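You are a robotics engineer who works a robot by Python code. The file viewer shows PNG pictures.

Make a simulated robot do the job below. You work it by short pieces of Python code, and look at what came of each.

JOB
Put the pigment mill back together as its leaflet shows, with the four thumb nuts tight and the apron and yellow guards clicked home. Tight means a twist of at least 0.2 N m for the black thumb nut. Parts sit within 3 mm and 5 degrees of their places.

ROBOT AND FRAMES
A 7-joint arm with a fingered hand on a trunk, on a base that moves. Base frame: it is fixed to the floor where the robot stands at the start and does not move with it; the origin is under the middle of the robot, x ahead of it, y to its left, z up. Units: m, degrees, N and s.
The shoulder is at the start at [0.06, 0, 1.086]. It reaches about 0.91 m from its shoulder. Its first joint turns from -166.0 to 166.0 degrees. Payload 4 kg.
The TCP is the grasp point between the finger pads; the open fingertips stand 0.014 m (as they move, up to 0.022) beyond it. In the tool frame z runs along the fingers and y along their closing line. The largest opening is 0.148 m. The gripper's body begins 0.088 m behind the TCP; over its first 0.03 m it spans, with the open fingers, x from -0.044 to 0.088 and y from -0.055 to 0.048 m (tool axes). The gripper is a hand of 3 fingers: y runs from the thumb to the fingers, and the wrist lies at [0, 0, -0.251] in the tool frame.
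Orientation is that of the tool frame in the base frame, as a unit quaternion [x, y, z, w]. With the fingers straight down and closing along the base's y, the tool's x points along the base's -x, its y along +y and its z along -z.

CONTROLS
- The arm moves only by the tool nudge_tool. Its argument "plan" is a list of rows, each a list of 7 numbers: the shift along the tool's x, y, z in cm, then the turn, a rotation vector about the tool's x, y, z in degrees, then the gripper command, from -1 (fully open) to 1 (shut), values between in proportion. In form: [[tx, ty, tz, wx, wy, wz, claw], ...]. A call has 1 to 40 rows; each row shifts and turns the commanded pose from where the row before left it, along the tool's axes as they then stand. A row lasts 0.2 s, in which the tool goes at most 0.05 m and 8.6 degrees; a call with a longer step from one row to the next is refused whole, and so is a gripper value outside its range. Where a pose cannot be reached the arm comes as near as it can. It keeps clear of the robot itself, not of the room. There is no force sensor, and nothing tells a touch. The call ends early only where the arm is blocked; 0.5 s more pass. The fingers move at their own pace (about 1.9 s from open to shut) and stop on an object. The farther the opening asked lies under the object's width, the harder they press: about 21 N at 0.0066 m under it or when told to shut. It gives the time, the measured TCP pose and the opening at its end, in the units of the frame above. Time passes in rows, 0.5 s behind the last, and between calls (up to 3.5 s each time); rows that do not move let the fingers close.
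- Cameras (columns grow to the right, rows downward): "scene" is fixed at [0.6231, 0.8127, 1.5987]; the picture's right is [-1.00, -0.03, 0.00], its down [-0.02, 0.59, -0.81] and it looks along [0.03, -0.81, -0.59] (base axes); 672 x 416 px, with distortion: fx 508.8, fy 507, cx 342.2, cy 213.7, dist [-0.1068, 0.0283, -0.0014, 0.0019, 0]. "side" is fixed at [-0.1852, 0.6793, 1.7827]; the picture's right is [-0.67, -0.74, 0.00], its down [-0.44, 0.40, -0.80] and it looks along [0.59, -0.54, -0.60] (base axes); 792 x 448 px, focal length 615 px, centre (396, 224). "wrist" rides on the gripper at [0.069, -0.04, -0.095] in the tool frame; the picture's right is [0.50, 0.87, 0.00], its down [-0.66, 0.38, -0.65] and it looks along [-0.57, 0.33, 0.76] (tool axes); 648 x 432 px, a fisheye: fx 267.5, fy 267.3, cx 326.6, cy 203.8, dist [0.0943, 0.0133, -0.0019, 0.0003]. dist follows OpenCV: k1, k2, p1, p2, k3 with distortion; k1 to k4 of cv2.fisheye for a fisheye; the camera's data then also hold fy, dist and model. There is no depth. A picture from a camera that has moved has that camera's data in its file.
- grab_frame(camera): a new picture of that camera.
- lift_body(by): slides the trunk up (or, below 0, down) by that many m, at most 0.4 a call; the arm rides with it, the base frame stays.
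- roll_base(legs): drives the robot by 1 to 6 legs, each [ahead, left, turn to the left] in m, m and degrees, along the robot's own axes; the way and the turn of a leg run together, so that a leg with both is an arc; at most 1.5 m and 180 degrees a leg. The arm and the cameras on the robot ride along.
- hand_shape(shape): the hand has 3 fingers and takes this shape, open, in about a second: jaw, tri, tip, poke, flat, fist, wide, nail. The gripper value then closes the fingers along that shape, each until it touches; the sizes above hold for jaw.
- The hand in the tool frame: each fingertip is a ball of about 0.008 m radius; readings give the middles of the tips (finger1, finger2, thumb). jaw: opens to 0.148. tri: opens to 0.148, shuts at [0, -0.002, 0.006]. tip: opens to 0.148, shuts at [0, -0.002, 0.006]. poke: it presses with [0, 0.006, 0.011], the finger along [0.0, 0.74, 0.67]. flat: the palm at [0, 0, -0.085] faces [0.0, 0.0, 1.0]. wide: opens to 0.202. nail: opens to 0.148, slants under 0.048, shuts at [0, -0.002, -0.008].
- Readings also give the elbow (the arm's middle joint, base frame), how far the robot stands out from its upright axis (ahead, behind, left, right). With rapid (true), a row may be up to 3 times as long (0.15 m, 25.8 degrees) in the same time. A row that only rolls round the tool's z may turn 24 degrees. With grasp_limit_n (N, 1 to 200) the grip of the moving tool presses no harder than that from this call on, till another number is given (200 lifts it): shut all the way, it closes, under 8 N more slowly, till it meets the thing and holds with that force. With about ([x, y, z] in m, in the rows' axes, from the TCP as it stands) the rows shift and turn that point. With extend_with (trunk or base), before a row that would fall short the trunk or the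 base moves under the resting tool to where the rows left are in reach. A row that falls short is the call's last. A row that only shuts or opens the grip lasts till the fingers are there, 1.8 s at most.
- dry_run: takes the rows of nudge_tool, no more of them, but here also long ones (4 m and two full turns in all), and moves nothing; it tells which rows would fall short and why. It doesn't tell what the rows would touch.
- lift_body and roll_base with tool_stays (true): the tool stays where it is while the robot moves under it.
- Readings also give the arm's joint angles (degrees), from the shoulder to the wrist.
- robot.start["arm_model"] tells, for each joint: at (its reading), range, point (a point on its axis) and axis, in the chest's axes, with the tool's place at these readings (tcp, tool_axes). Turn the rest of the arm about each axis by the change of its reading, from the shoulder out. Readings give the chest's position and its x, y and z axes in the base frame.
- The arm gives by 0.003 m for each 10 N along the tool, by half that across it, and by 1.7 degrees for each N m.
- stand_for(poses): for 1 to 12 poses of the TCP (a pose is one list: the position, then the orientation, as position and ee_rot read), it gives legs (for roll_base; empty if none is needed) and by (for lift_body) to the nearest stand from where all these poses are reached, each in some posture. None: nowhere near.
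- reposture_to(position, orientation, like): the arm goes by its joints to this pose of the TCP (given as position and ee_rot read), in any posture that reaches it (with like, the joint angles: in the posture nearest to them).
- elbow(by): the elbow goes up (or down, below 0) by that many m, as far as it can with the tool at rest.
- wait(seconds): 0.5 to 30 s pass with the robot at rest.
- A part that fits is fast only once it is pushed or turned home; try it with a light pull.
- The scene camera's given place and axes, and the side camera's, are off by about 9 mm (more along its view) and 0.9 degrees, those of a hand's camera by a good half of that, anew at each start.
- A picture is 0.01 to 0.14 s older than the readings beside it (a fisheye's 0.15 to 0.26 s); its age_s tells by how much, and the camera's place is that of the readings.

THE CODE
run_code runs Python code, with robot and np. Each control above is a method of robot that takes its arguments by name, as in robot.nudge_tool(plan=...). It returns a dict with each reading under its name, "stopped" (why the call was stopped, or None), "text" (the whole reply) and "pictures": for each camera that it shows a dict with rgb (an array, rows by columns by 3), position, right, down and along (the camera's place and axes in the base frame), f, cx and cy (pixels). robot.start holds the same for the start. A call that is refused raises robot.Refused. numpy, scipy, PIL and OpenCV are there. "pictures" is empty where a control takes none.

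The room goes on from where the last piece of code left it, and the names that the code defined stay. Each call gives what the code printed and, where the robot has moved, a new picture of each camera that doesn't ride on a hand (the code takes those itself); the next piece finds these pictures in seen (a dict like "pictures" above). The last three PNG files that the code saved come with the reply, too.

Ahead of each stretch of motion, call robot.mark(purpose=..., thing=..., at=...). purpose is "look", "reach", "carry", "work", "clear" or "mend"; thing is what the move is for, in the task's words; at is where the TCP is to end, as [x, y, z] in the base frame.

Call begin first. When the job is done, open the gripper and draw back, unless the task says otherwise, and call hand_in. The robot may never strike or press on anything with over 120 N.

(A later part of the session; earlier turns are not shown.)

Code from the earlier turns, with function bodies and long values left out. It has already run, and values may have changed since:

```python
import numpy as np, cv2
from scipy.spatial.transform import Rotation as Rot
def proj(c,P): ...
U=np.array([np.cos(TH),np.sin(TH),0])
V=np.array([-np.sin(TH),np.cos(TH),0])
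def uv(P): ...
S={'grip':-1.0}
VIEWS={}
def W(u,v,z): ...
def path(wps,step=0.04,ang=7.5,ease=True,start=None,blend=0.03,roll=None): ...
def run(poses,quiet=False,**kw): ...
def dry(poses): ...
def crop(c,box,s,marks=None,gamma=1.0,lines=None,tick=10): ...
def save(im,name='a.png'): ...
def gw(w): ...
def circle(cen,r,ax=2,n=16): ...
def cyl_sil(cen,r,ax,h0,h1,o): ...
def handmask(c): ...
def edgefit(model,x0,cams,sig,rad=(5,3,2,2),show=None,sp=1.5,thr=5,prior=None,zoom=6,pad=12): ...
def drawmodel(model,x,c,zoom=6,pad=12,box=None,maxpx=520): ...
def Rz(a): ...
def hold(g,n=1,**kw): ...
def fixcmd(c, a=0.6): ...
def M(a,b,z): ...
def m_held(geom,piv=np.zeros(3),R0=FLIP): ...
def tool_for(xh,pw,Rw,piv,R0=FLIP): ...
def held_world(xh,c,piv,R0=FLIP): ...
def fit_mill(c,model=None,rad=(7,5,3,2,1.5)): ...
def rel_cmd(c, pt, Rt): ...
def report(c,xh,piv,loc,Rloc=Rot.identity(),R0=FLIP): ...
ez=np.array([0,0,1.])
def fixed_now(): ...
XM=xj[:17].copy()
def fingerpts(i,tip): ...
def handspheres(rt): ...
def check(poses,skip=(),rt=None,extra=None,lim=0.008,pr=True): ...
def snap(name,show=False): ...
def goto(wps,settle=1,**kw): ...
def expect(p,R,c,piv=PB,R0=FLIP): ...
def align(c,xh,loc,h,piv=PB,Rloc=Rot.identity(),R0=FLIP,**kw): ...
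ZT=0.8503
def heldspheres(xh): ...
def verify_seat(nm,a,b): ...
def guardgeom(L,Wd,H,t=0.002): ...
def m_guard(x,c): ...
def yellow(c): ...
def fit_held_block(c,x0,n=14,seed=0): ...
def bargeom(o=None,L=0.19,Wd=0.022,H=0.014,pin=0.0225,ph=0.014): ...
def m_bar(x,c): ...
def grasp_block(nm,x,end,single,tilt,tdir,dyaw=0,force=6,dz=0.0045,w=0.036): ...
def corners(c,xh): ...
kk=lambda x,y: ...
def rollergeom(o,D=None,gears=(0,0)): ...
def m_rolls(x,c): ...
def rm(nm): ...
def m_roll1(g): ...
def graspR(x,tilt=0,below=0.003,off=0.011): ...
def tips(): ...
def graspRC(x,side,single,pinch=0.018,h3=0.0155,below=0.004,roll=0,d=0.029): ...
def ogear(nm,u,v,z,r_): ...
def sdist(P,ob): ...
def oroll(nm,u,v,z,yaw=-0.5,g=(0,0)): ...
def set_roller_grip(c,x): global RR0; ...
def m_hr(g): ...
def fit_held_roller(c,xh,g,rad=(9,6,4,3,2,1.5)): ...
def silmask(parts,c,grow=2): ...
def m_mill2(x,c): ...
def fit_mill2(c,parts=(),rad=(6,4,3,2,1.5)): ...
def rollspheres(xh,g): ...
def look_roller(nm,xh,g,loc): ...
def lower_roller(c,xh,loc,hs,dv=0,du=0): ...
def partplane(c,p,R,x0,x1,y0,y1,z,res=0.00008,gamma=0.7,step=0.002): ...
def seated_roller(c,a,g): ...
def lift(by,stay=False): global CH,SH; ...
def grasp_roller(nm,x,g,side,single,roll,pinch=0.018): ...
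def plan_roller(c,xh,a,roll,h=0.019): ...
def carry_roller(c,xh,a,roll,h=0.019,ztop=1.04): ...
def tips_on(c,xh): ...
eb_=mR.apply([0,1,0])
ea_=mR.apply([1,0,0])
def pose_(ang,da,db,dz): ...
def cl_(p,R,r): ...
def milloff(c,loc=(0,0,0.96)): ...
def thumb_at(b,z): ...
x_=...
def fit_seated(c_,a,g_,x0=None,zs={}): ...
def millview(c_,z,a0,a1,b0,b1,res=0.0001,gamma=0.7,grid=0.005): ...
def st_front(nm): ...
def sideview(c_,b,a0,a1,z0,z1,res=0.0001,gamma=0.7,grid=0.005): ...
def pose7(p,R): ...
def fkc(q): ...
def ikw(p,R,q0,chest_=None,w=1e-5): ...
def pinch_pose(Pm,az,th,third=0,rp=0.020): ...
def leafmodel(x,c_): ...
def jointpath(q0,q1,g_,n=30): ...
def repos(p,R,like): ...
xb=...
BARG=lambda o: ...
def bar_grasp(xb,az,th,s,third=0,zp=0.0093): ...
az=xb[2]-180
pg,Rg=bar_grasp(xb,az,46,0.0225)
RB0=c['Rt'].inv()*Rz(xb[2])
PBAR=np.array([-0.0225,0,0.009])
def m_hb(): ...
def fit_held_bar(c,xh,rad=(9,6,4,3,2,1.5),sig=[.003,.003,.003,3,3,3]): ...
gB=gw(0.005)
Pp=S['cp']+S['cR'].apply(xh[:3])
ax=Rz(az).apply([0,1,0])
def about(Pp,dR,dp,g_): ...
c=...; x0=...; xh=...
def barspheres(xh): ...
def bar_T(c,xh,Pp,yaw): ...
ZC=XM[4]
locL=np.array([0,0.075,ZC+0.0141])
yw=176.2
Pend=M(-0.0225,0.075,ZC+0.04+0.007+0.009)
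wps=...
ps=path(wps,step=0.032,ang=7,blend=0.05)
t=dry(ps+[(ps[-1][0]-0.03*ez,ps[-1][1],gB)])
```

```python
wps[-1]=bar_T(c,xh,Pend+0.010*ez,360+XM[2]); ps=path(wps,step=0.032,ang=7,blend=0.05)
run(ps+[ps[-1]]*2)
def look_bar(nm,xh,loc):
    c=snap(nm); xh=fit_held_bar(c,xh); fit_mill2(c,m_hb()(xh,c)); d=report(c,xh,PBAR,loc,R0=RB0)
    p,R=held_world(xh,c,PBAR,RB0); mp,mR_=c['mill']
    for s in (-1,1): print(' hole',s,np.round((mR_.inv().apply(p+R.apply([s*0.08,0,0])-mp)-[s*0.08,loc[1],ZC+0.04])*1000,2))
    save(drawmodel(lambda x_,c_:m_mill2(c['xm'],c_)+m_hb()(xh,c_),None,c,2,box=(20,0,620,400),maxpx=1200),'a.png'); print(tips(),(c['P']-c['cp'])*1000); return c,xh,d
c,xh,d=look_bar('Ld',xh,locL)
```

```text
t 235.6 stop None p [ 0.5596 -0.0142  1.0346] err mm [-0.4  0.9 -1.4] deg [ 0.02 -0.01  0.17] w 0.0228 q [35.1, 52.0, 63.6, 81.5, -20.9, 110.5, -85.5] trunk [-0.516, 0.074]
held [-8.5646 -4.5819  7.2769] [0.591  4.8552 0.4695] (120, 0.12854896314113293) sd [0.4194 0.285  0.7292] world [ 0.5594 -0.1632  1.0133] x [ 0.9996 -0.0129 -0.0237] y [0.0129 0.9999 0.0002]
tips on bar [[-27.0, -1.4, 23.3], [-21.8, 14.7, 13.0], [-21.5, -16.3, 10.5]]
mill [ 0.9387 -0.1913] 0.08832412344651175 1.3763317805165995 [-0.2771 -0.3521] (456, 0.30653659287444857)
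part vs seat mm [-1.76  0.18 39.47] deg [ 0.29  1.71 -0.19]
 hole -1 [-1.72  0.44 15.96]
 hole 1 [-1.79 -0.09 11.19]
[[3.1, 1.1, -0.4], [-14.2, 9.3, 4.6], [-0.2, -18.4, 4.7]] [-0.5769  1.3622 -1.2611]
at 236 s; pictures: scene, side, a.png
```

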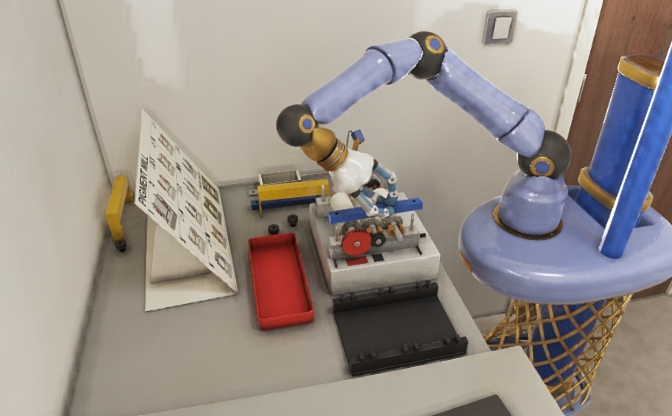

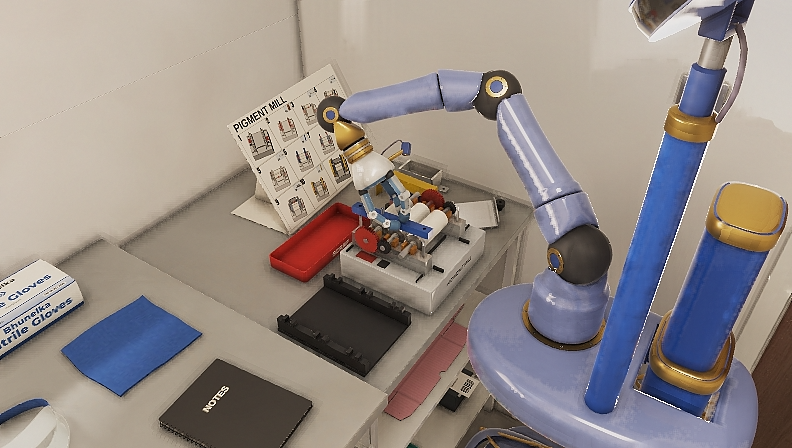

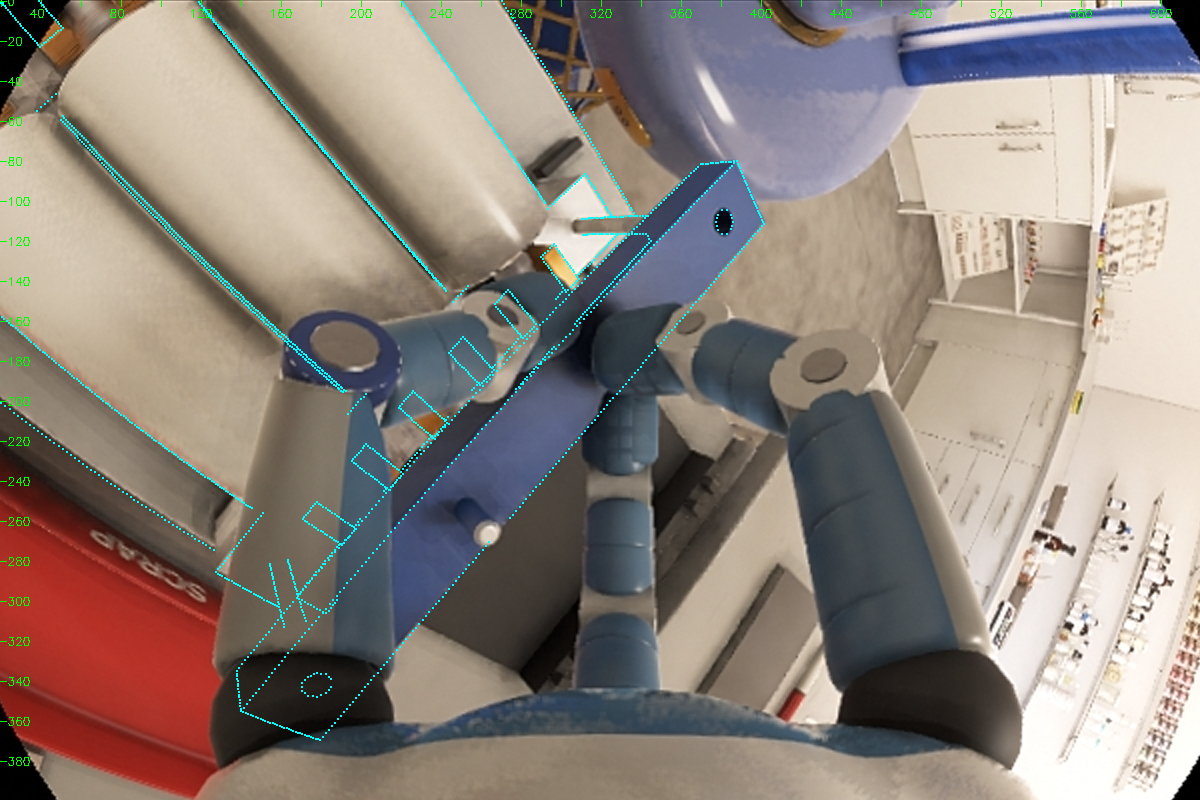

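```python
align(c,xh,locL,0.0259+0.003,piv=PBAR,R0=RB0,settle=2,step=0.006)
c,xh,d=look_bar('Le',xh,locL)
```

```text
t 237.1 stop None p [ 0.5595 -0.0127  1.025 ] err mm [-1.7  2.3  0.3] deg [-0.07  0.02 -0.22] w 0.0231 q [35.4, 51.9, 63.5, 83.1, -22.1, 108.0, -85.6] trunk [-0.516, 0.074]
held [-8.4431 -4.2958  7.5986] [-0.0781  6.0791 -0.0627] (118, 0.1298612847722432) sd [0.4003 0.2828 0.7145] world [ 0.5604 -0.162   1.0033] x [ 0.9998 -0.007  -0.0194] y [ 0.007  1.    -0.   ]
tips on bar [[-27.0, -1.5, 23.3], [-21.4, 14.5, 13.0], [-21.3, -16.5, 10.7]]
mill [0.4719 0.4517] 0.01758840627956959 1.8214731817145684 [-0.2577 -0.1732] (408, 0.29965937837379203)
part vs seat mm [-0.63  0.81 29.06] deg [0.26 1.28 0.22]
 hole -1 [-0.61  0.51  4.95]
 hole 1 [-0.65  1.12  1.37]
[[3.1, 1.1, -0.4], [-14.2, 9.3, 4.6], [-0.2, -18.4, 4.7]] [-1.0834  2.4314  0.0114]
at 237 s; pictures: scene, side, a.png
```

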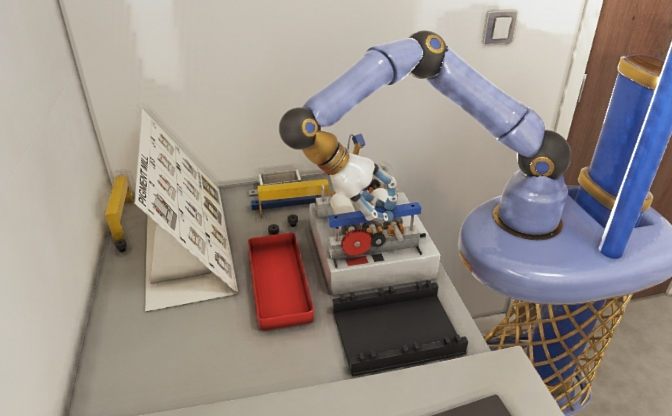

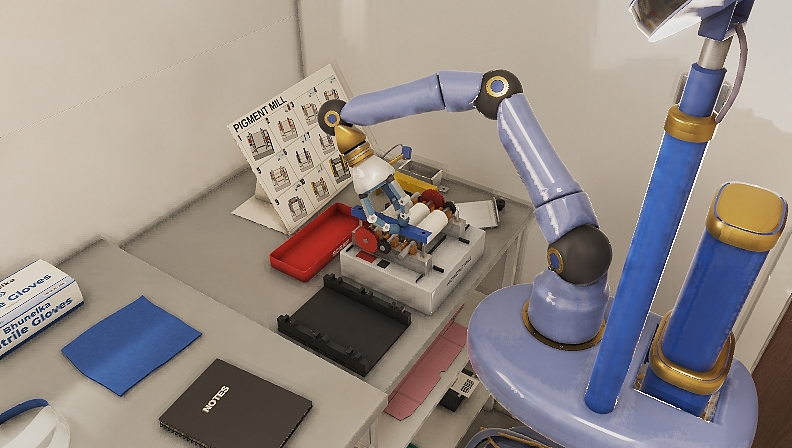

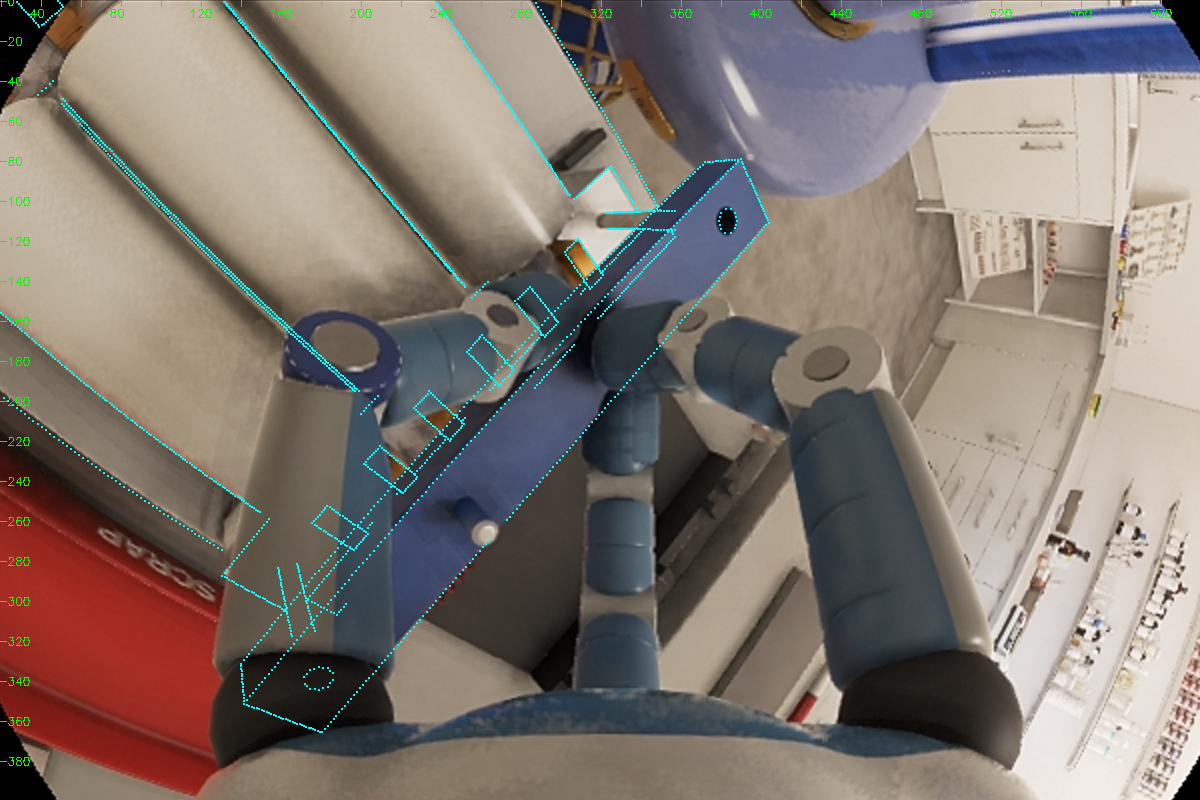

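```python
def lower_part(c,xh,loc,hs,piv,R0,Rloc=Rot.identity(),d=(0,0),**kw):
    mp,mR_=c['mill']; pt,Rt=rel_cmd(c,*tool_for(xh,mp+mR_.apply(loc+[d[0],d[1],0]),mR_*Rloc,piv,R0)); return run([(pt+h*ez,Rt,S['grip']) for h in hs],**kw)
lower_part(c,xh,locL,[0.0285,0.027,0.025,0.022,0.019,0.016,0.015,0.015,0.015],PBAR,RB0)
c,xh,d=look_bar('Lf',xh,locL)
```

```text
t 239.0 stop None p [ 0.5626 -0.0143  1.0187] err mm [1.  1.3 8.6] deg [-0.11 -0.05 -0.65] w 0.0237 q [35.9, 51.7, 63.2, 83.8, -22.7, 106.3, -85.5] trunk [-0.516, 0.074]
held [-7.593  -2.1484  6.3647] [-0.2639  5.9268 -0.44  ] (121, 0.1401679910796546) sd [0.3804 0.2882 0.7107] world [ 0.562  -0.1637  1.    ] x [ 0.9999 -0.0166  0.0035] y [0.0166 0.9999 0.0015]
tips on bar [[-26.3, -2.0, 23.0], [-22.4, 13.7, 12.5], [-21.0, -16.5, 10.3]]
mill [ 1.0637 -0.0221] -0.11451830373777139 0.9452727989056676 [-0.1774 -0.4017] (386, 0.20326349544988742)
part vs seat mm [ 0.43 -0.35 26.49] deg [ 0.26  0.2  -0.21]
 hole -1 [ 0.43 -0.06  0.87]
 hole 1 [ 0.43 -0.64  0.31]
[[3.7, 2.3, -1.8], [-12.4, 11.0, 4.3], [0.2, -16.6, 3.6]] [0.8212 0.8202 8.5654]
at 239 s; pictures: scene, side, a.png
```

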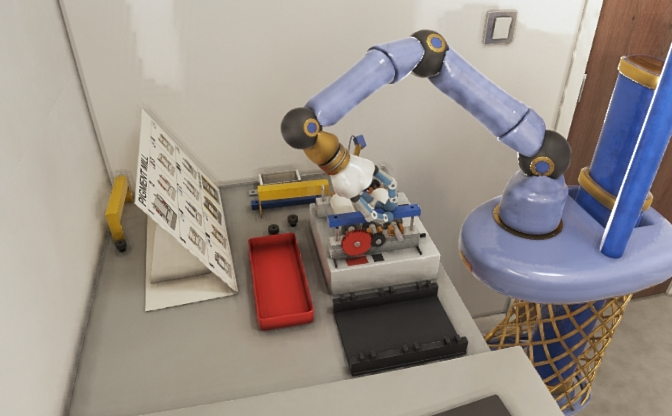

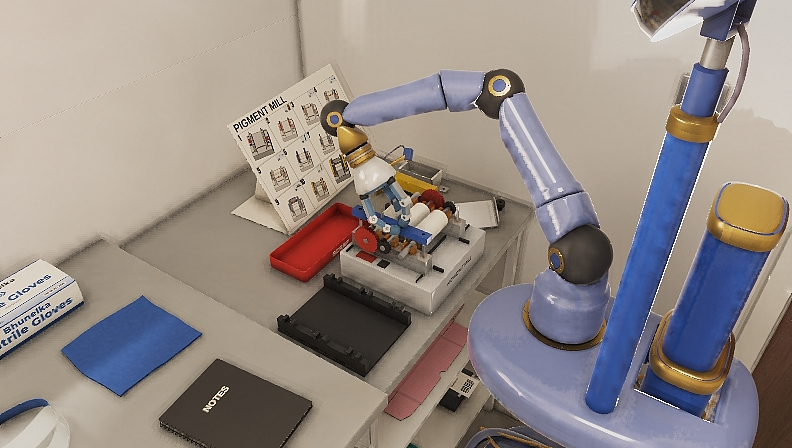

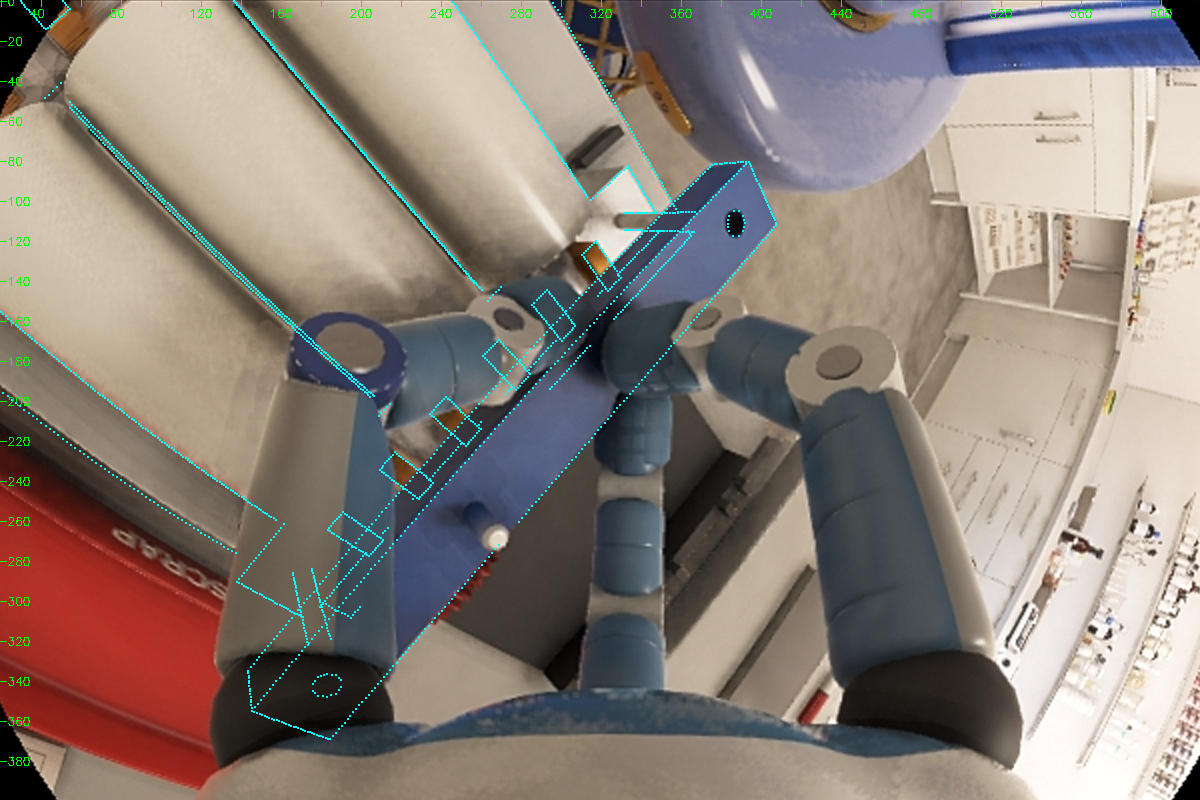

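```python
def studview(c_,a,b,res=0.00006,z0=0.015,z1=0.05,w=0.008):
    mp,mR_=c_['mill']; o=mR_.inv().apply(c_['position']-mp); d=np.array([a,b])-o[:2]; d/=np.linalg.norm(d); e=np.array([d[1],-d[0],0])
    X,Z=np.meshgrid(np.arange(-w,w,res),np.arange(z1,z0,-res)); P=np.array([a,b,ZC])+X.reshape(-1,1)*e+Z.reshape(-1,1)*ez
    q=proj(c_,mp+mR_.apply(P)).reshape(*X.shape,2).astype(np.float32); im=cv2.remap(c_['rgb'],q[...,0],q[...,1],cv2.INTER_CUBIC)
    for z in np.arange(z0,z1,0.005): y=int((z1-z)/res); cv2.line(im,(0,y),(15,y),(0,255,0),1); cv2.putText(im,'%d'%round(z*1000),(16,y+4),0,0.4,(0,255,0),1)
    for x in (-0.003,0,0.003): cv2.line(im,(int((x+w)/res),0),(int((x+w)/res),40),(0,255,0),1)
    print('elev',np.degrees(np.arctan2(o[2]-ZC-0.04,np.hypot(a-o[0],b-o[1]))),'dist',np.linalg.norm(o-[a,b,ZC+0.04])); return im
save(np.hstack([studview(VIEWS['R1f'],-0.08,-0.075),studview(VIEWS['R2j'],-0.08,-0.075),studview(VIEWS['R2i'],-0.08,0.075),studview(VIEWS['R2l'],-0.08,-0.075),studview(VIEWS['R2k'],0.08,0.075)]),'a.png')
save(crop(c,(300,60,420,160),9),'b.png'); save(crop(seen['scene'],(320,190,430,260),10),'c.png')
```

```text
elev 21.616672250730524 dist 0.06520753755269851
elev 8.712995579984462 dist 0.103508324265078
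elev 12.474350335974098 dist 0.14088327242933998
elev 56.45137811346622 dist 0.14734548569639244
elev 3.3664576960721972 dist 0.26938349124643624
at 239 s; pictures: a.png, b.png, c.png
```

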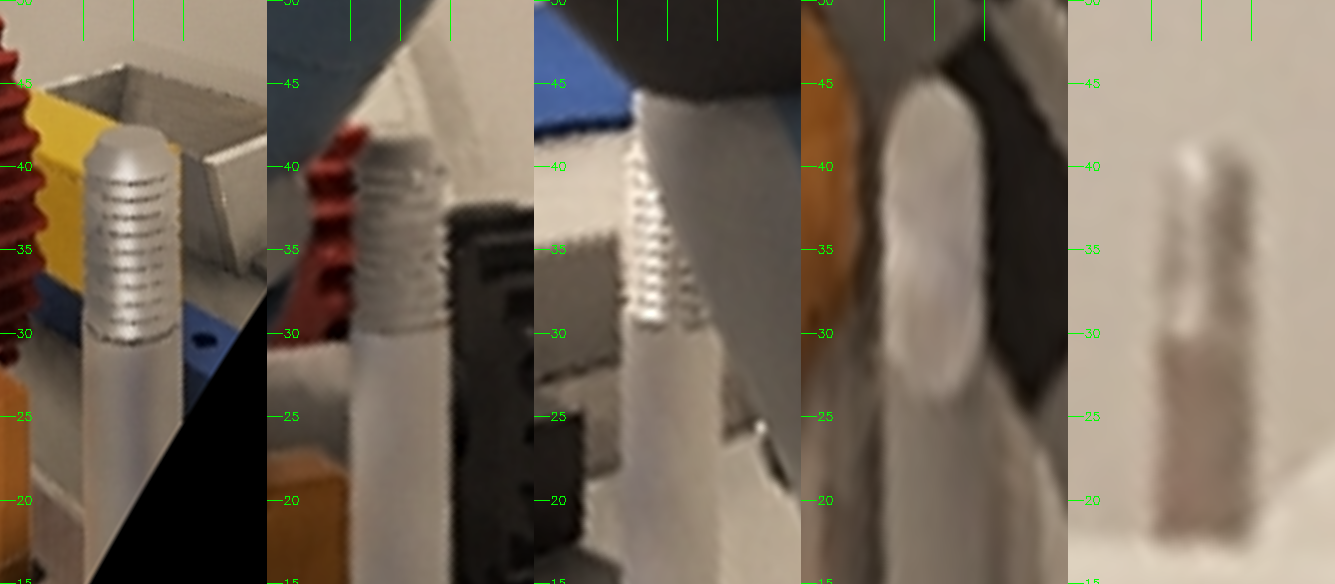

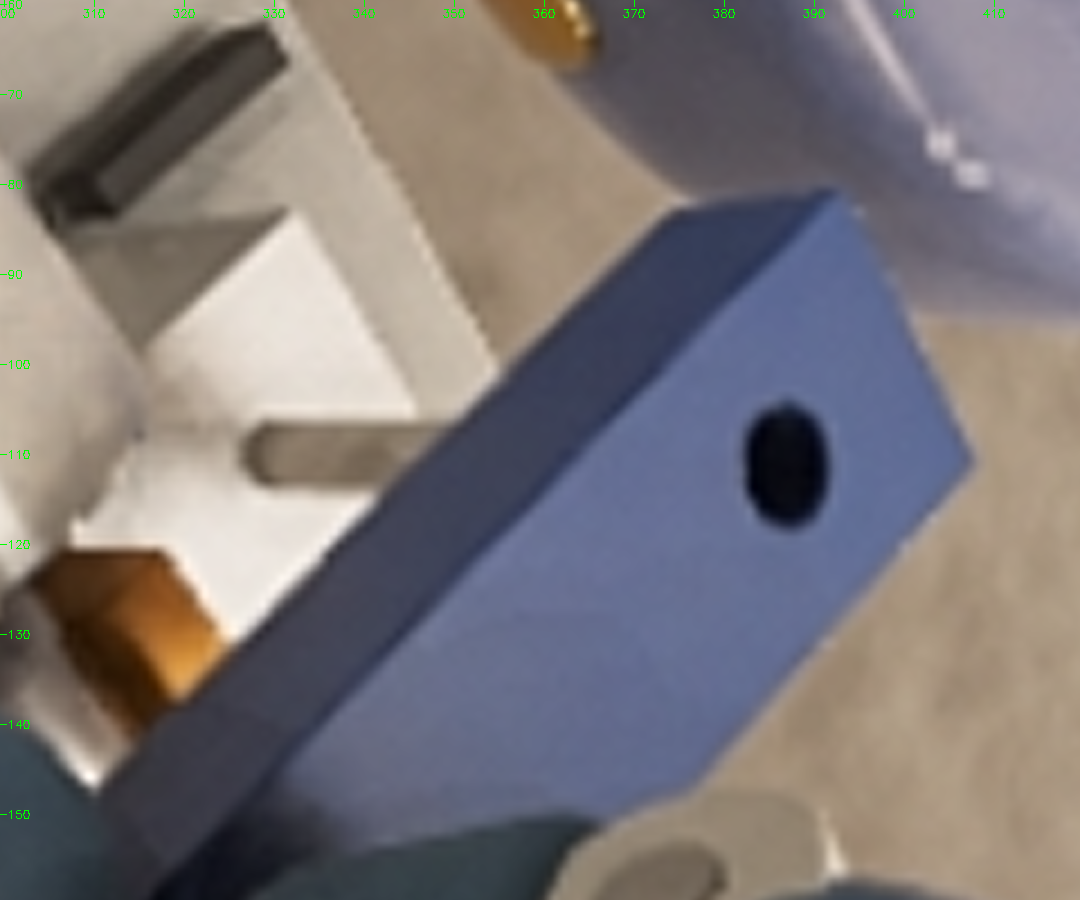

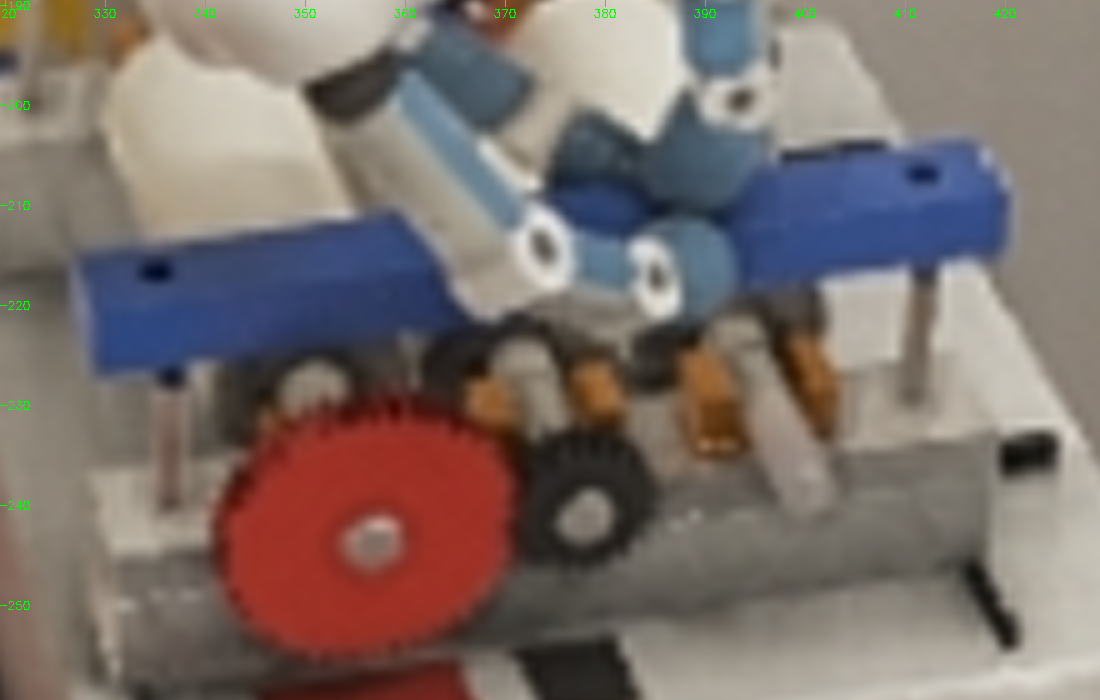

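```python
_handmask=handmask
def handmask(c):
    if c.get('model')!='fisheye' and 'hm' in c: return c['hm']
    return _handmask(c)
def fixmask(cf,cw):
    m=np.ones(cf['rgb'].shape[:2],np.uint8); tp=np.array(cw['tips']); L=[]
    for i in range(3): L+=fingerpts(i,tp[i])
    P,r_=handspheres(0.02); L+=list(zip(P[-9:],r_[-9:]))
    for P,r_ in L:
        Pw=cw['P']+cw['Rt'].apply(P); q=proj(cf,Pw); rad=r_*cf['f']/np.linalg.norm(Pw-cf['position'])+1.5; cv2.circle(m,(int(round(q[0])),int(round(q[1]))),int(round(rad)),0,-1)
    cf['hm']=m>0; return cf
def bargeom2(o,L,Wd,H,pin,ph,rh=0.0036):
    E,Bx=bargeom(None,L,Wd,H,pin,ph); E=E+circle([pin,0,H+ph],0.003,n=10)+cyl_sil(np.array([pin,0,0]),0.003,2,H+0.001,H+ph-0.001,o); return E,Bx
def m_barmill(x,c_):
    mp,mR_=c_['mill']; p=mp+mR_.apply(x[:3]); R=mR_*Rot.from_rotvec(x[3:6],degrees=True); return [(*bargeom2(R.inv().apply(c_['position']-p),*x[6:11]),p,R)]
cs,cd=fixed_now(); parts=m_hb()(xh,c)
for cf in (cs,cd):
    fixmask(cf,c); hm=cf['hm'].copy(); cf['hm']=hm&~silmask(parts,cf); fit_mill(cf,m_mill2,(3,2,1.5,1.2)); cf['hm']=hm
x0=[0.0004,0.0747,ZC+0.0406,0.26,0.2,-0.2,0.189,0.0225,0.0144,0.0225,0.014]
for cams,sg in (([c],[.002,.002,.002,2,2,1,.001,.0005,.0005,0,.002]),([cs,cd],[.002,.002,.002,1,1,1,.001,.0005,.0005,0,0]),([c,cs,cd],[.002,.002,.002,2,2,1,.001,.0005,.0005,0,.002])):
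    x_,sd=edgefit(m_barmill,x0,cams,sg,rad=(3,2,1.5,1.2),sp=1.5); print((x_[:3]-[0,0.075,ZC])*1000,x_[3:6],x_[6:]*1000,edgefit.q,'sd',sd[:3]*1000)
save(np.vstack([drawmodel(lambda x,c_:m_barmill(x,c_)+m_mill2(c_['xm'],c_),x_,cs,9,box=(315,190,435,260),maxpx=1080),drawmodel(lambda x,c_:m_barmill(x,c_)+m_mill2(c_['xm'],c_),x_,cd,9,box=(335,195,455,275),maxpx=1080)]),'a.png')
```

```text
Traceback (most recent call last):
  File "code156", line 19, in <module>
    fixmask(cf,c); hm=cf['hm'].copy(); cf['hm']=hm&~silmask(parts,cf); fit_mill(cf,m_mill2,(3,2,1.5,1.2)); cf['hm']=hm
    ~~~~~~~^^^^^^
  File "code156", line 11, in fixmask
    Pw=cw['P']+cw['Rt'].apply(P); q=proj(cf,Pw); rad=r_*cf['f']/np.linalg.norm(Pw-cf['position'])+1.5; cv2.circle(m,(int(round(q[0])),int(round(q[1]))),int(round(rad)),0,-1)
                                                                                                                         ~~~~~^^^^^^
TypeError: type numpy.ndarray doesn't define __round__ method
at 239 s; pictures: none, as the robot has not moved
```

```python
def fixmask(cf,cw):
    m=np.ones(cf['rgb'].shape[:2],np.uint8); tp=np.array(cw['tips']); L=[]
    for i in range(3): L+=fingerpts(i,tp[i])
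    P,r_=handspheres(0.02); L+=list(zip(P[-9:],r_[-9:]))
    for P,r_ in L:
        Pw=cw['P']+cw['Rt'].apply(P); q=proj(cf,Pw).ravel(); rad=float(r_*cf['f']/np.linalg.norm(Pw-cf['position'])+1.5); cv2.circle(m,(int(round(q[0])),int(round(q[1]))),int(round(rad)),0,-1)
    cf['hm']=m>0; return cf
for cf in (cs,cd):
    fixmask(cf,c); hm=cf['hm'].copy(); cf['hm']=hm&~silmask(parts,cf); fit_mill(cf,m_mill2,(3,2,1.5,1.2)); cf['hm']=hm
x0=[0.0004,0.0747,ZC+0.0406,0.26,0.2,-0.2,0.189,0.0225,0.0144,0.0225,0.014]
for cams,sg in (([c],[.002,.002,.002,2,2,1,.001,.0005,.0005,0,.002]),([cs,cd],[.002,.002,.002,1,1,1,.001,.0005,.0005,0,0]),([c,cs,cd],[.002,.002,.002,2,2,1,.001,.0005,.0005,0,.002])):
    x_,sd=edgefit(m_barmill,x0,cams,sg,rad=(3,2,1.5,1.2),sp=1.5); print((x_[:3]-[0,0.075,ZC])*1000,x_[3:6],x_[6:]*1000,edgefit.q,'sd',sd[:3]*1000)
save(np.vstack([drawmodel(lambda x,c_:m_barmill(x,c_)+m_mill2(c_['xm'],c_),x_,cs,9,box=(315,190,435,260),maxpx=1080),drawmodel(lambda x,c_:m_barmill(x,c_)+m_mill2(c_['xm'],c_),x_,cd,9,box=(335,195,455,275),maxpx=1080)]),'a.png')
```

```text
mill [0.935  2.2556] 0.012128657879853288 -0.4688215012532612 [-0.2227 -0.1471] (294, 0.26399848449817565)
mill [-1.2825  3.8379] 0.06678235607696315 -0.12796828772229182 [-0.1249 -0.0223] (320, 0.2153512577239207)
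[ 0.5621 -0.2976 40.335 ] [ 1.5201  0.0259 -0.3125] [189.0494  22.1023  15.0194  22.5     13.6055] (136, 0.14955731637463393) sd [0.2295 0.4856 0.7804]
[ 1.7451 -2.2509 42.3824] [ 1.8953 -0.0353 -0.4512] [189.0966  21.9527  14.8952  22.5     14.    ] (274, 0.17076779656040963) sd [0.2679 0.5322 0.4611]
[ 2.4089 -1.6734 42.4442] [ 2.3496 -0.1331 -0.4031] [188.7158  21.4492  15.1996  22.5     12.4331] (423, 0.15662970387978525) sd [0.0865 0.1095 0.1937]
at 239 s; pictures: a.png
```

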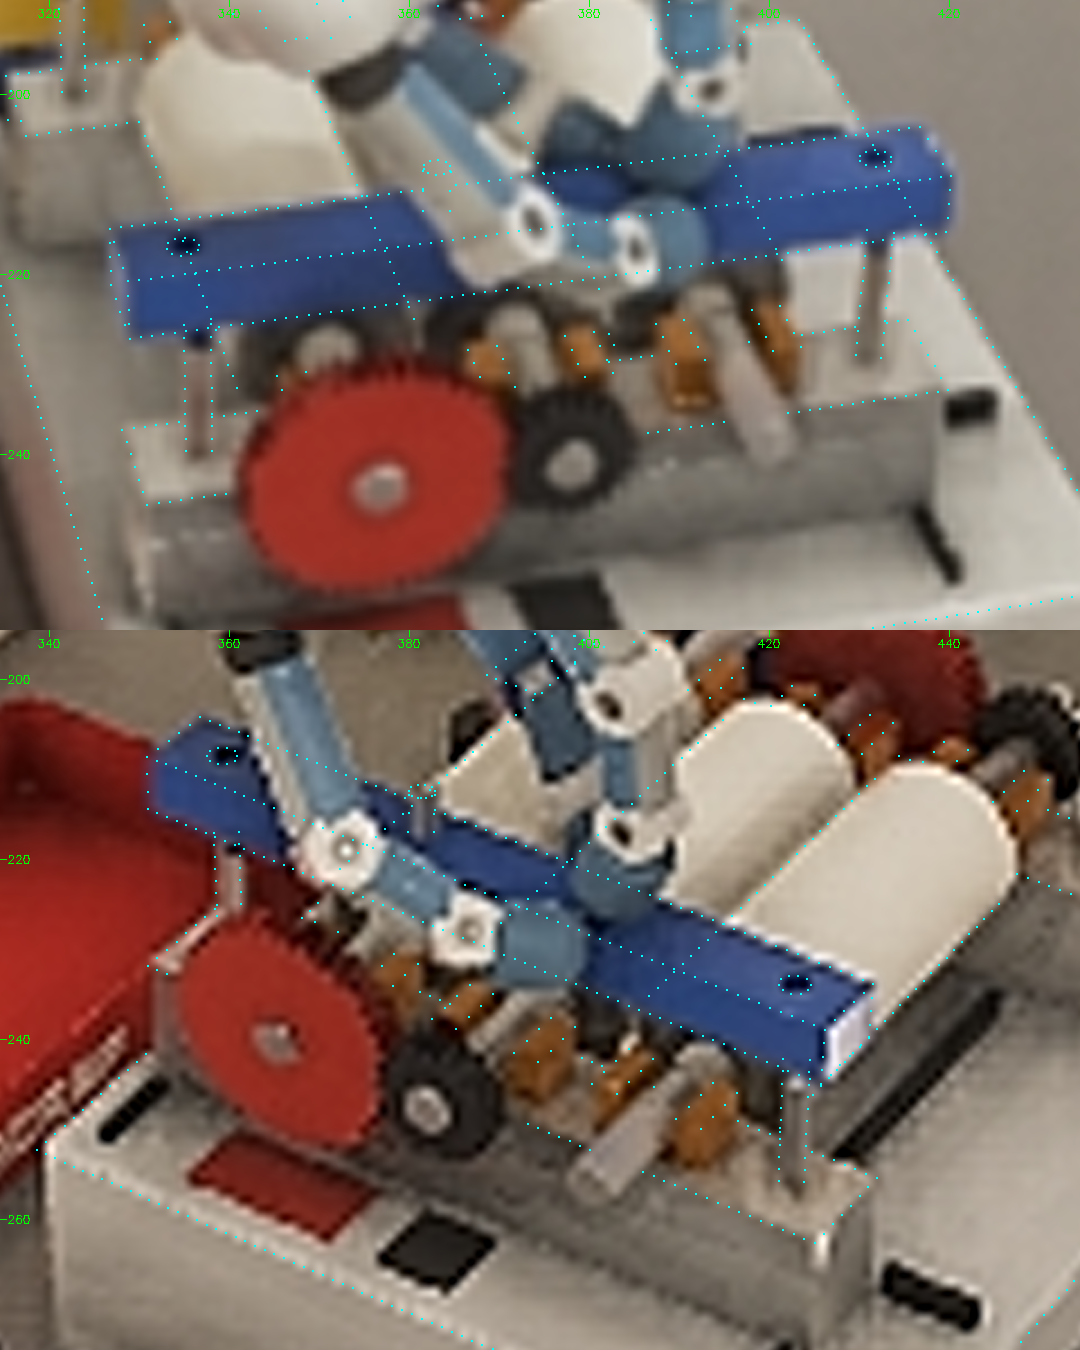

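```python
BARG=lambda o:bargeom2(o,0.189,0.022,0.015,0.0225,0.0135)
def multi_bar(c,xh,b):
    cs,cd=fixed_now(); parts=m_hb()(xh,c); p,R=held_world(xh,c,PBAR,RB0); mp,mR_=c['mill']
    for cf in (cs,cd):
        fixmask(cf,c); hm=cf['hm'].copy(); cf['hm']=hm&~silmask(parts,cf); fit_mill(cf,m_mill2,(3,2,1.5,1.2)); cf['hm']=hm
    x0=np.r_[mR_.inv().apply(p-mp),(mR_.inv()*R).as_rotvec(degrees=True),0.189,0.022,0.015,0.0225,0.0135]
    for cams in ([c],[cs,cd],[c,cs,cd]):
        x_,sd=edgefit(m_barmill,x0,cams,[.002,.002,.002,1,2,1,0,0,0,0,0],rad=(3,2,1.5,1.2),sp=1.5); print(len(cams),(x_[:3]-[0,b,ZC])*1000,x_[3:6],edgefit.q)
    return x_
robot.mark(purpose='mend',thing='left blue bar',at=list(M(-0.03,0.075,0.995)))
p0=S['cp'].copy(); dd=-0.0016*ea_+0.0013*eb_
run([(p0+ez*h+dd*f,S['cR'],S['grip']) for h,f in ((0.005,0),(0.010,0),(0.0128,0.3),(0.0128,1),(0.0128,1),(0.0128,1),(0.0128,1))])
c,xh,d=look_bar('Lg',xh,locL); xm_=multi_bar(c,xh,0.075)
```

```text
t 240.7 stop None p [ 0.5606 -0.0129  1.0229] err mm [0.9 1.9 0. ] deg [-0.13 -0.2  -0.52] w 0.0223 q [36.1, 50.8, 63.5, 84.5, -22.2, 106.2, -85.4] trunk [-0.516, 0.074]
held [-9.1793 -3.8005  6.3135] [ 0.0971  8.2611 -4.321 ] (146, 0.13873995756417182) sd [0.3041 0.0983 0.2906] world [ 0.5612 -0.1607  1.002 ] x [ 0.9982  0.0546 -0.0226] y [-0.054   0.9981  0.0289]
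tips on bar [[-23.8, -1.1, 23.5], [-23.3, 14.6, 13.5], [-23.8, -15.7, 12.1]]
mill [ 0.6699 -0.6878] -0.06354440364967873 1.1320565285131206 [-0.2054 -0.5072] (398, 0.16495474523380318)
part vs seat mm [ 0.11  3.36 28.38] deg [1.83 1.85 3.8 ]
 hole -1 [ 0.33 -1.99  4.97]
 hole 1 [-0.11  8.7  -0.02]
[[0.1, 0.2, -4.2], [-12.4, 11.0, 4.3], [0.2, -16.6, 3.6]] [ 0.0092  1.2362 -0.2297]
mill [0.9666 2.3912] -0.03144929396595997 -0.33747705882541484 [-0.2108 -0.1577] (293, 0.2583129130350967)
mill [-1.3786  3.9586] 0.11168242128212524 0.0005144787856611877 [-0.1068 -0.0326] (320, 0.22050380156540103)
1 [ 0.0898  3.4456 42.3678] [1.9188 1.9302 3.8463] (158, 0.13585153704498265)
2 [-0.5603  2.2481 44.2475] [2.7088 0.8142 3.2041] (285, 0.14245332769013017)
3 [ 0.265   2.2795 44.1955] [1.8339 0.7586 3.1163] (443, 0.20638065434522665)
at 241 s; pictures: scene, side, a.png
```

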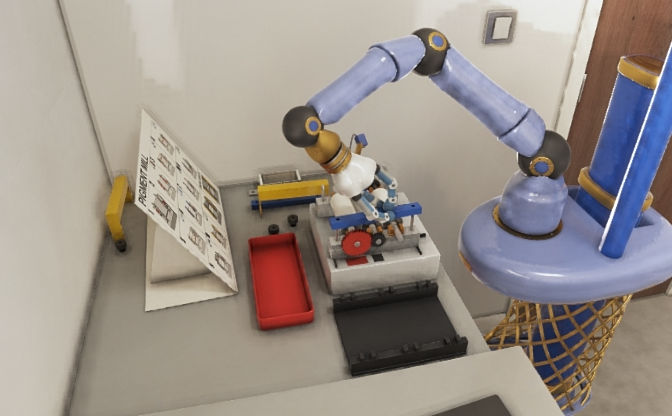

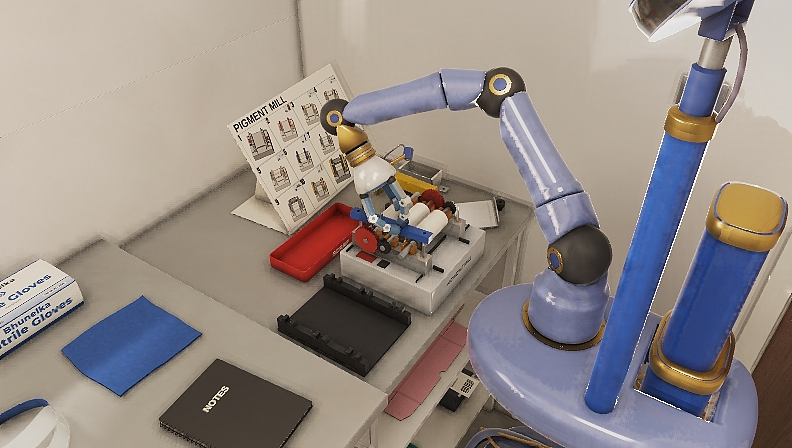

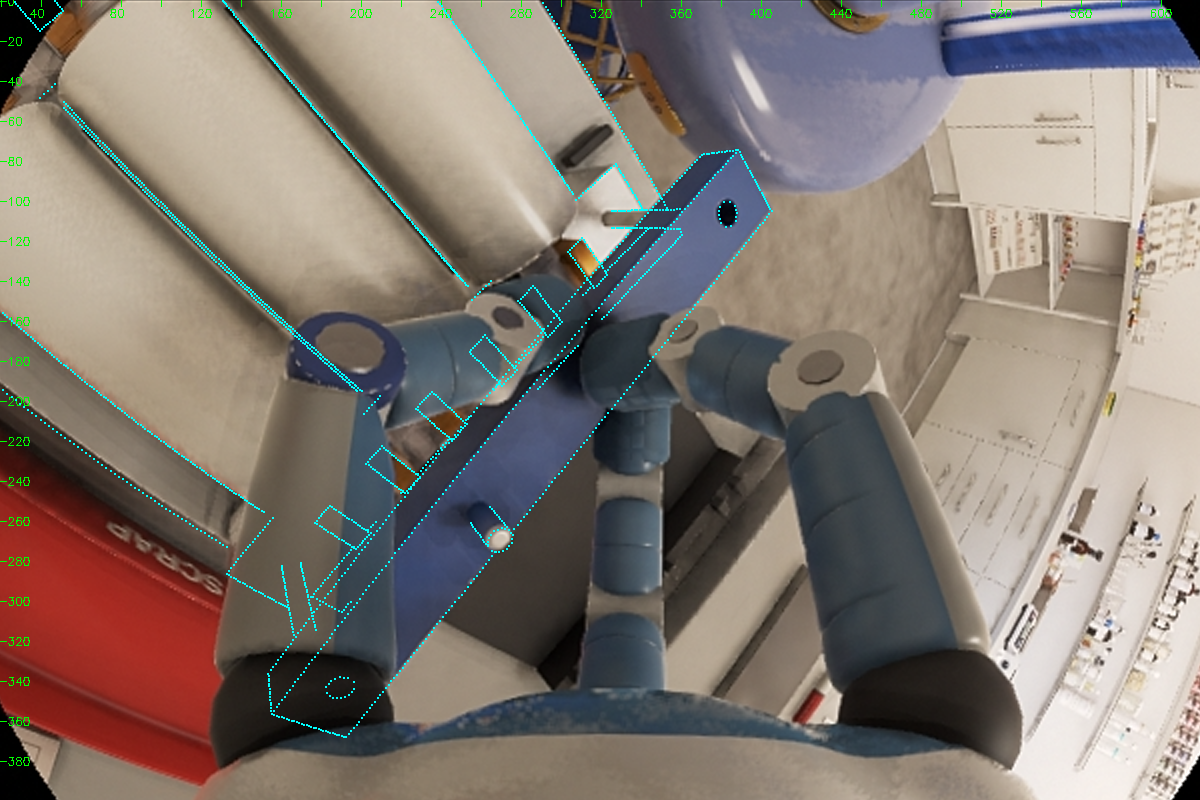

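```python
def xh_from_mill(c,x_):
    mp,mR_=c['mill']; return expect(mp+mR_.apply(x_[:3]),mR_*Rot.from_rotvec(x_[3:6],degrees=True),c,PBAR,RB0)
def holes(x_,b):
    R=Rot.from_rotvec(x_[3:6],degrees=True); print('holes',[np.round((x_[:3]+R.apply([s*0.08,0,0])-[s*0.08,b,ZC+0.0415])*1000,2).tolist() for s in (-1,1)])
xj=xh_from_mill(c,xm_)
lower_part(c,xj,locL,[0.0305,0.0305,0.030,0.030,0.030],PBAR,RB0) if False else None
mp,mR_=c['mill']; pt,Rt=rel_cmd(c,*tool_for(xj,mp+mR_.apply(locL+[0,0,0.0298]),mR_*Rot.from_euler('x',1.0,degrees=True),PBAR,RB0))
goto([(pt,Rt,S['grip'])],step=0.004,ang=2,settle=2,quiet=True)
c,xh,d=look_bar('Lh',xh,locL); xm_=multi_bar(c,xh,0.075); holes(xm_,0.075)
```

```text
held [-9.2538 -3.9917  6.6787] [ 0.1404  8.6351 -3.9118] (147, 0.1544492364110772) sd [0.286  0.0944 0.2811] world [ 0.5614 -0.1624  1.0022] x [ 0.9998  0.0057 -0.017 ] y [-0.0054  0.9998  0.0171]
tips on bar [[-23.8, -1.1, 23.9], [-23.2, 14.7, 14.0], [-24.4, -16.5, 11.1]]
mill [ 0.9367 -0.5357] -0.0803812583357032 2.080235471555653 [-0.1996 -0.5895] (407, 0.20913026619328098)
part vs seat mm [ 0.07  1.5  27.61] deg [1.18 1.57 1.02]
 hole -1 [0.11 0.05 3.89]
 hole 1 [ 0.03  2.95 -0.47]
[[0.1, 0.2, -4.2], [-12.4, 11.0, 4.3], [0.4, -17.6, 5.0]] [0.4607 1.7699 0.7996]
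mill [0.9185 2.2355] -0.00422398357189302 -0.42074292274033626 [-0.2097 -0.1621] (296, 0.261979388151516)
mill [-1.2435  3.8419] 0.051183392366740854 -0.13637986088661794 [-0.1271 -0.0157] (323, 0.22282700986776863)
1 [ 0.0664  1.504  41.7186] [1.2149 1.5734 1.0192] (158, 0.14135063293750513)
2 [-0.6511 -0.2238 42.8678] [2.4712 0.3483 0.4995] (286, 0.17305805470959457)
3 [ 0.1734  0.5109 43.396 ] [1.2677 0.4437 0.3522] (443, 0.21806710528788753)
holes [[0.18, 0.01, 2.51], [0.17, 1.01, 1.28]]
at 242 s; pictures: scene, side, a.png
```

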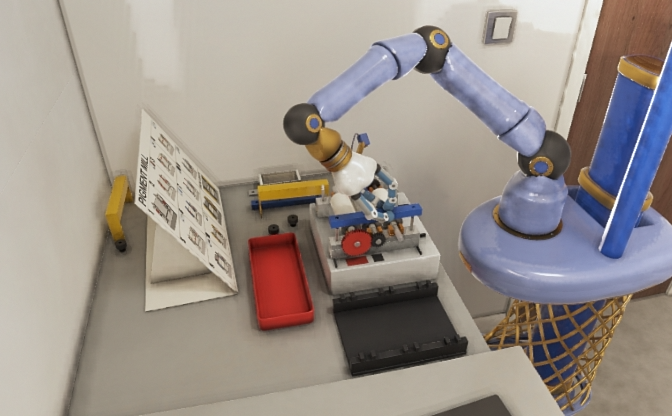

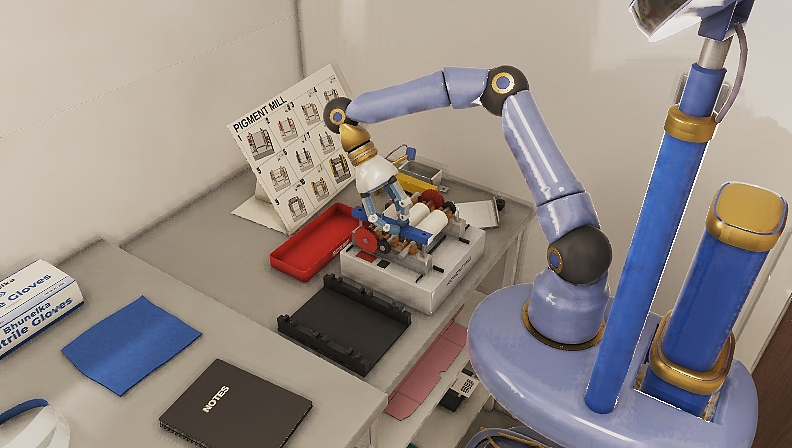

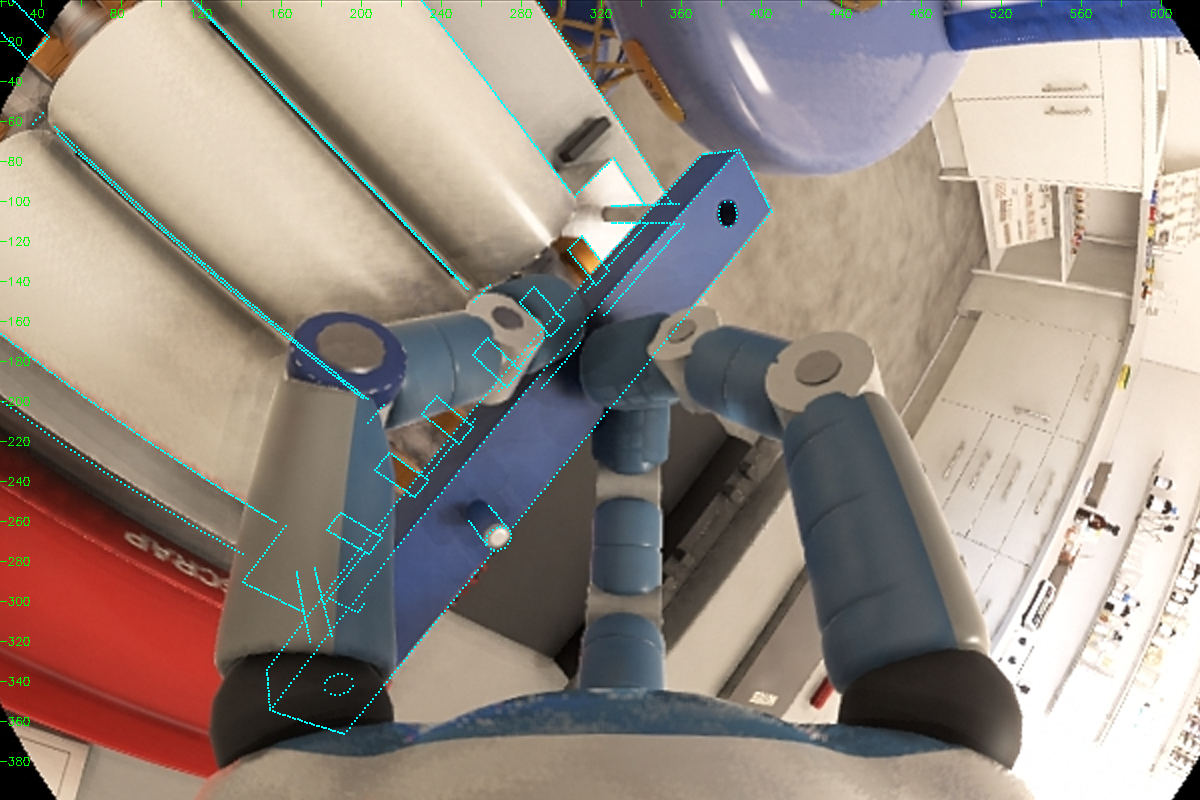

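```python
xj=xh_from_mill(c,xm_); mp,mR_=c['mill']
pt,Rt=rel_cmd(c,*tool_for(xj,mp+mR_.apply(locL+[0,0.0001,0]),mR_*Rot.from_rotvec([1.0,0.3,0],degrees=True),PBAR,RB0))
run([(pt+h*ez,Rt,S['grip']) for h in (0.0293,0.028,0.026,0.0235,0.0225,0.0225,0.0225)],quiet=True)
c,xh,d=look_bar('Li',xh,locL); xm_=multi_bar(c,xh,0.075); holes(xm_,0.075)
```

```text
held [-9.4697 -3.7694  6.6405] [ 1.3876  6.2428 -4.5555] (149, 0.18151294499439857) sd [0.2959 0.103  0.2968] world [ 0.5613 -0.1625  0.9956] x [0.9994 0.0027 0.0343] y [-0.0032  0.9999  0.0137]
tips on bar [[-27.2, -0.8, 22.9], [-23.0, 14.4, 13.9], [-24.0, -16.0, 12.3]]
mill [ 0.5547 -0.1019] -0.04596380490295715 1.8151675785260164 [-0.1835 -0.5813] (363, 0.23253412416819788)
part vs seat mm [ 0.33  0.96 21.21] deg [ 0.98 -1.38  0.84]
 hole -1 [ 0.36 -0.2  -6.63]
 hole 1 [ 0.3   2.11 -2.75]
[[2.1, 1.4, -0.8], [-12.4, 11.0, 4.3], [0.2, -16.7, 4.0]] [-0.3281  1.6212 -0.1291]
mill [0.8874 2.3013] -0.0074950533863934465 -0.45763489609827773 [-0.2043 -0.1607] (288, 0.274412602949153)
mill [-1.238   3.8842] 0.06908311570496739 -0.1783177295331428 [-0.147  -0.0244] (308, 0.20866725737156108)
1 [ 0.3446  0.918  35.3824] [ 1.0133 -1.4179  0.8134] (160, 0.16864725249596157)
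2 [-0.1021 -0.7001 37.6253] [ 1.4556 -3.0931  0.1022] (278, 0.15101723228949473)
3 [ 0.4234 -0.6963 37.7123] [ 0.6518 -2.8957 -0.1874] (442, 0.1981907384569237)
holes [[0.53, -0.41, -7.83], [0.32, -0.98, 0.25]]
at 244 s; pictures: scene, side, a.png
```

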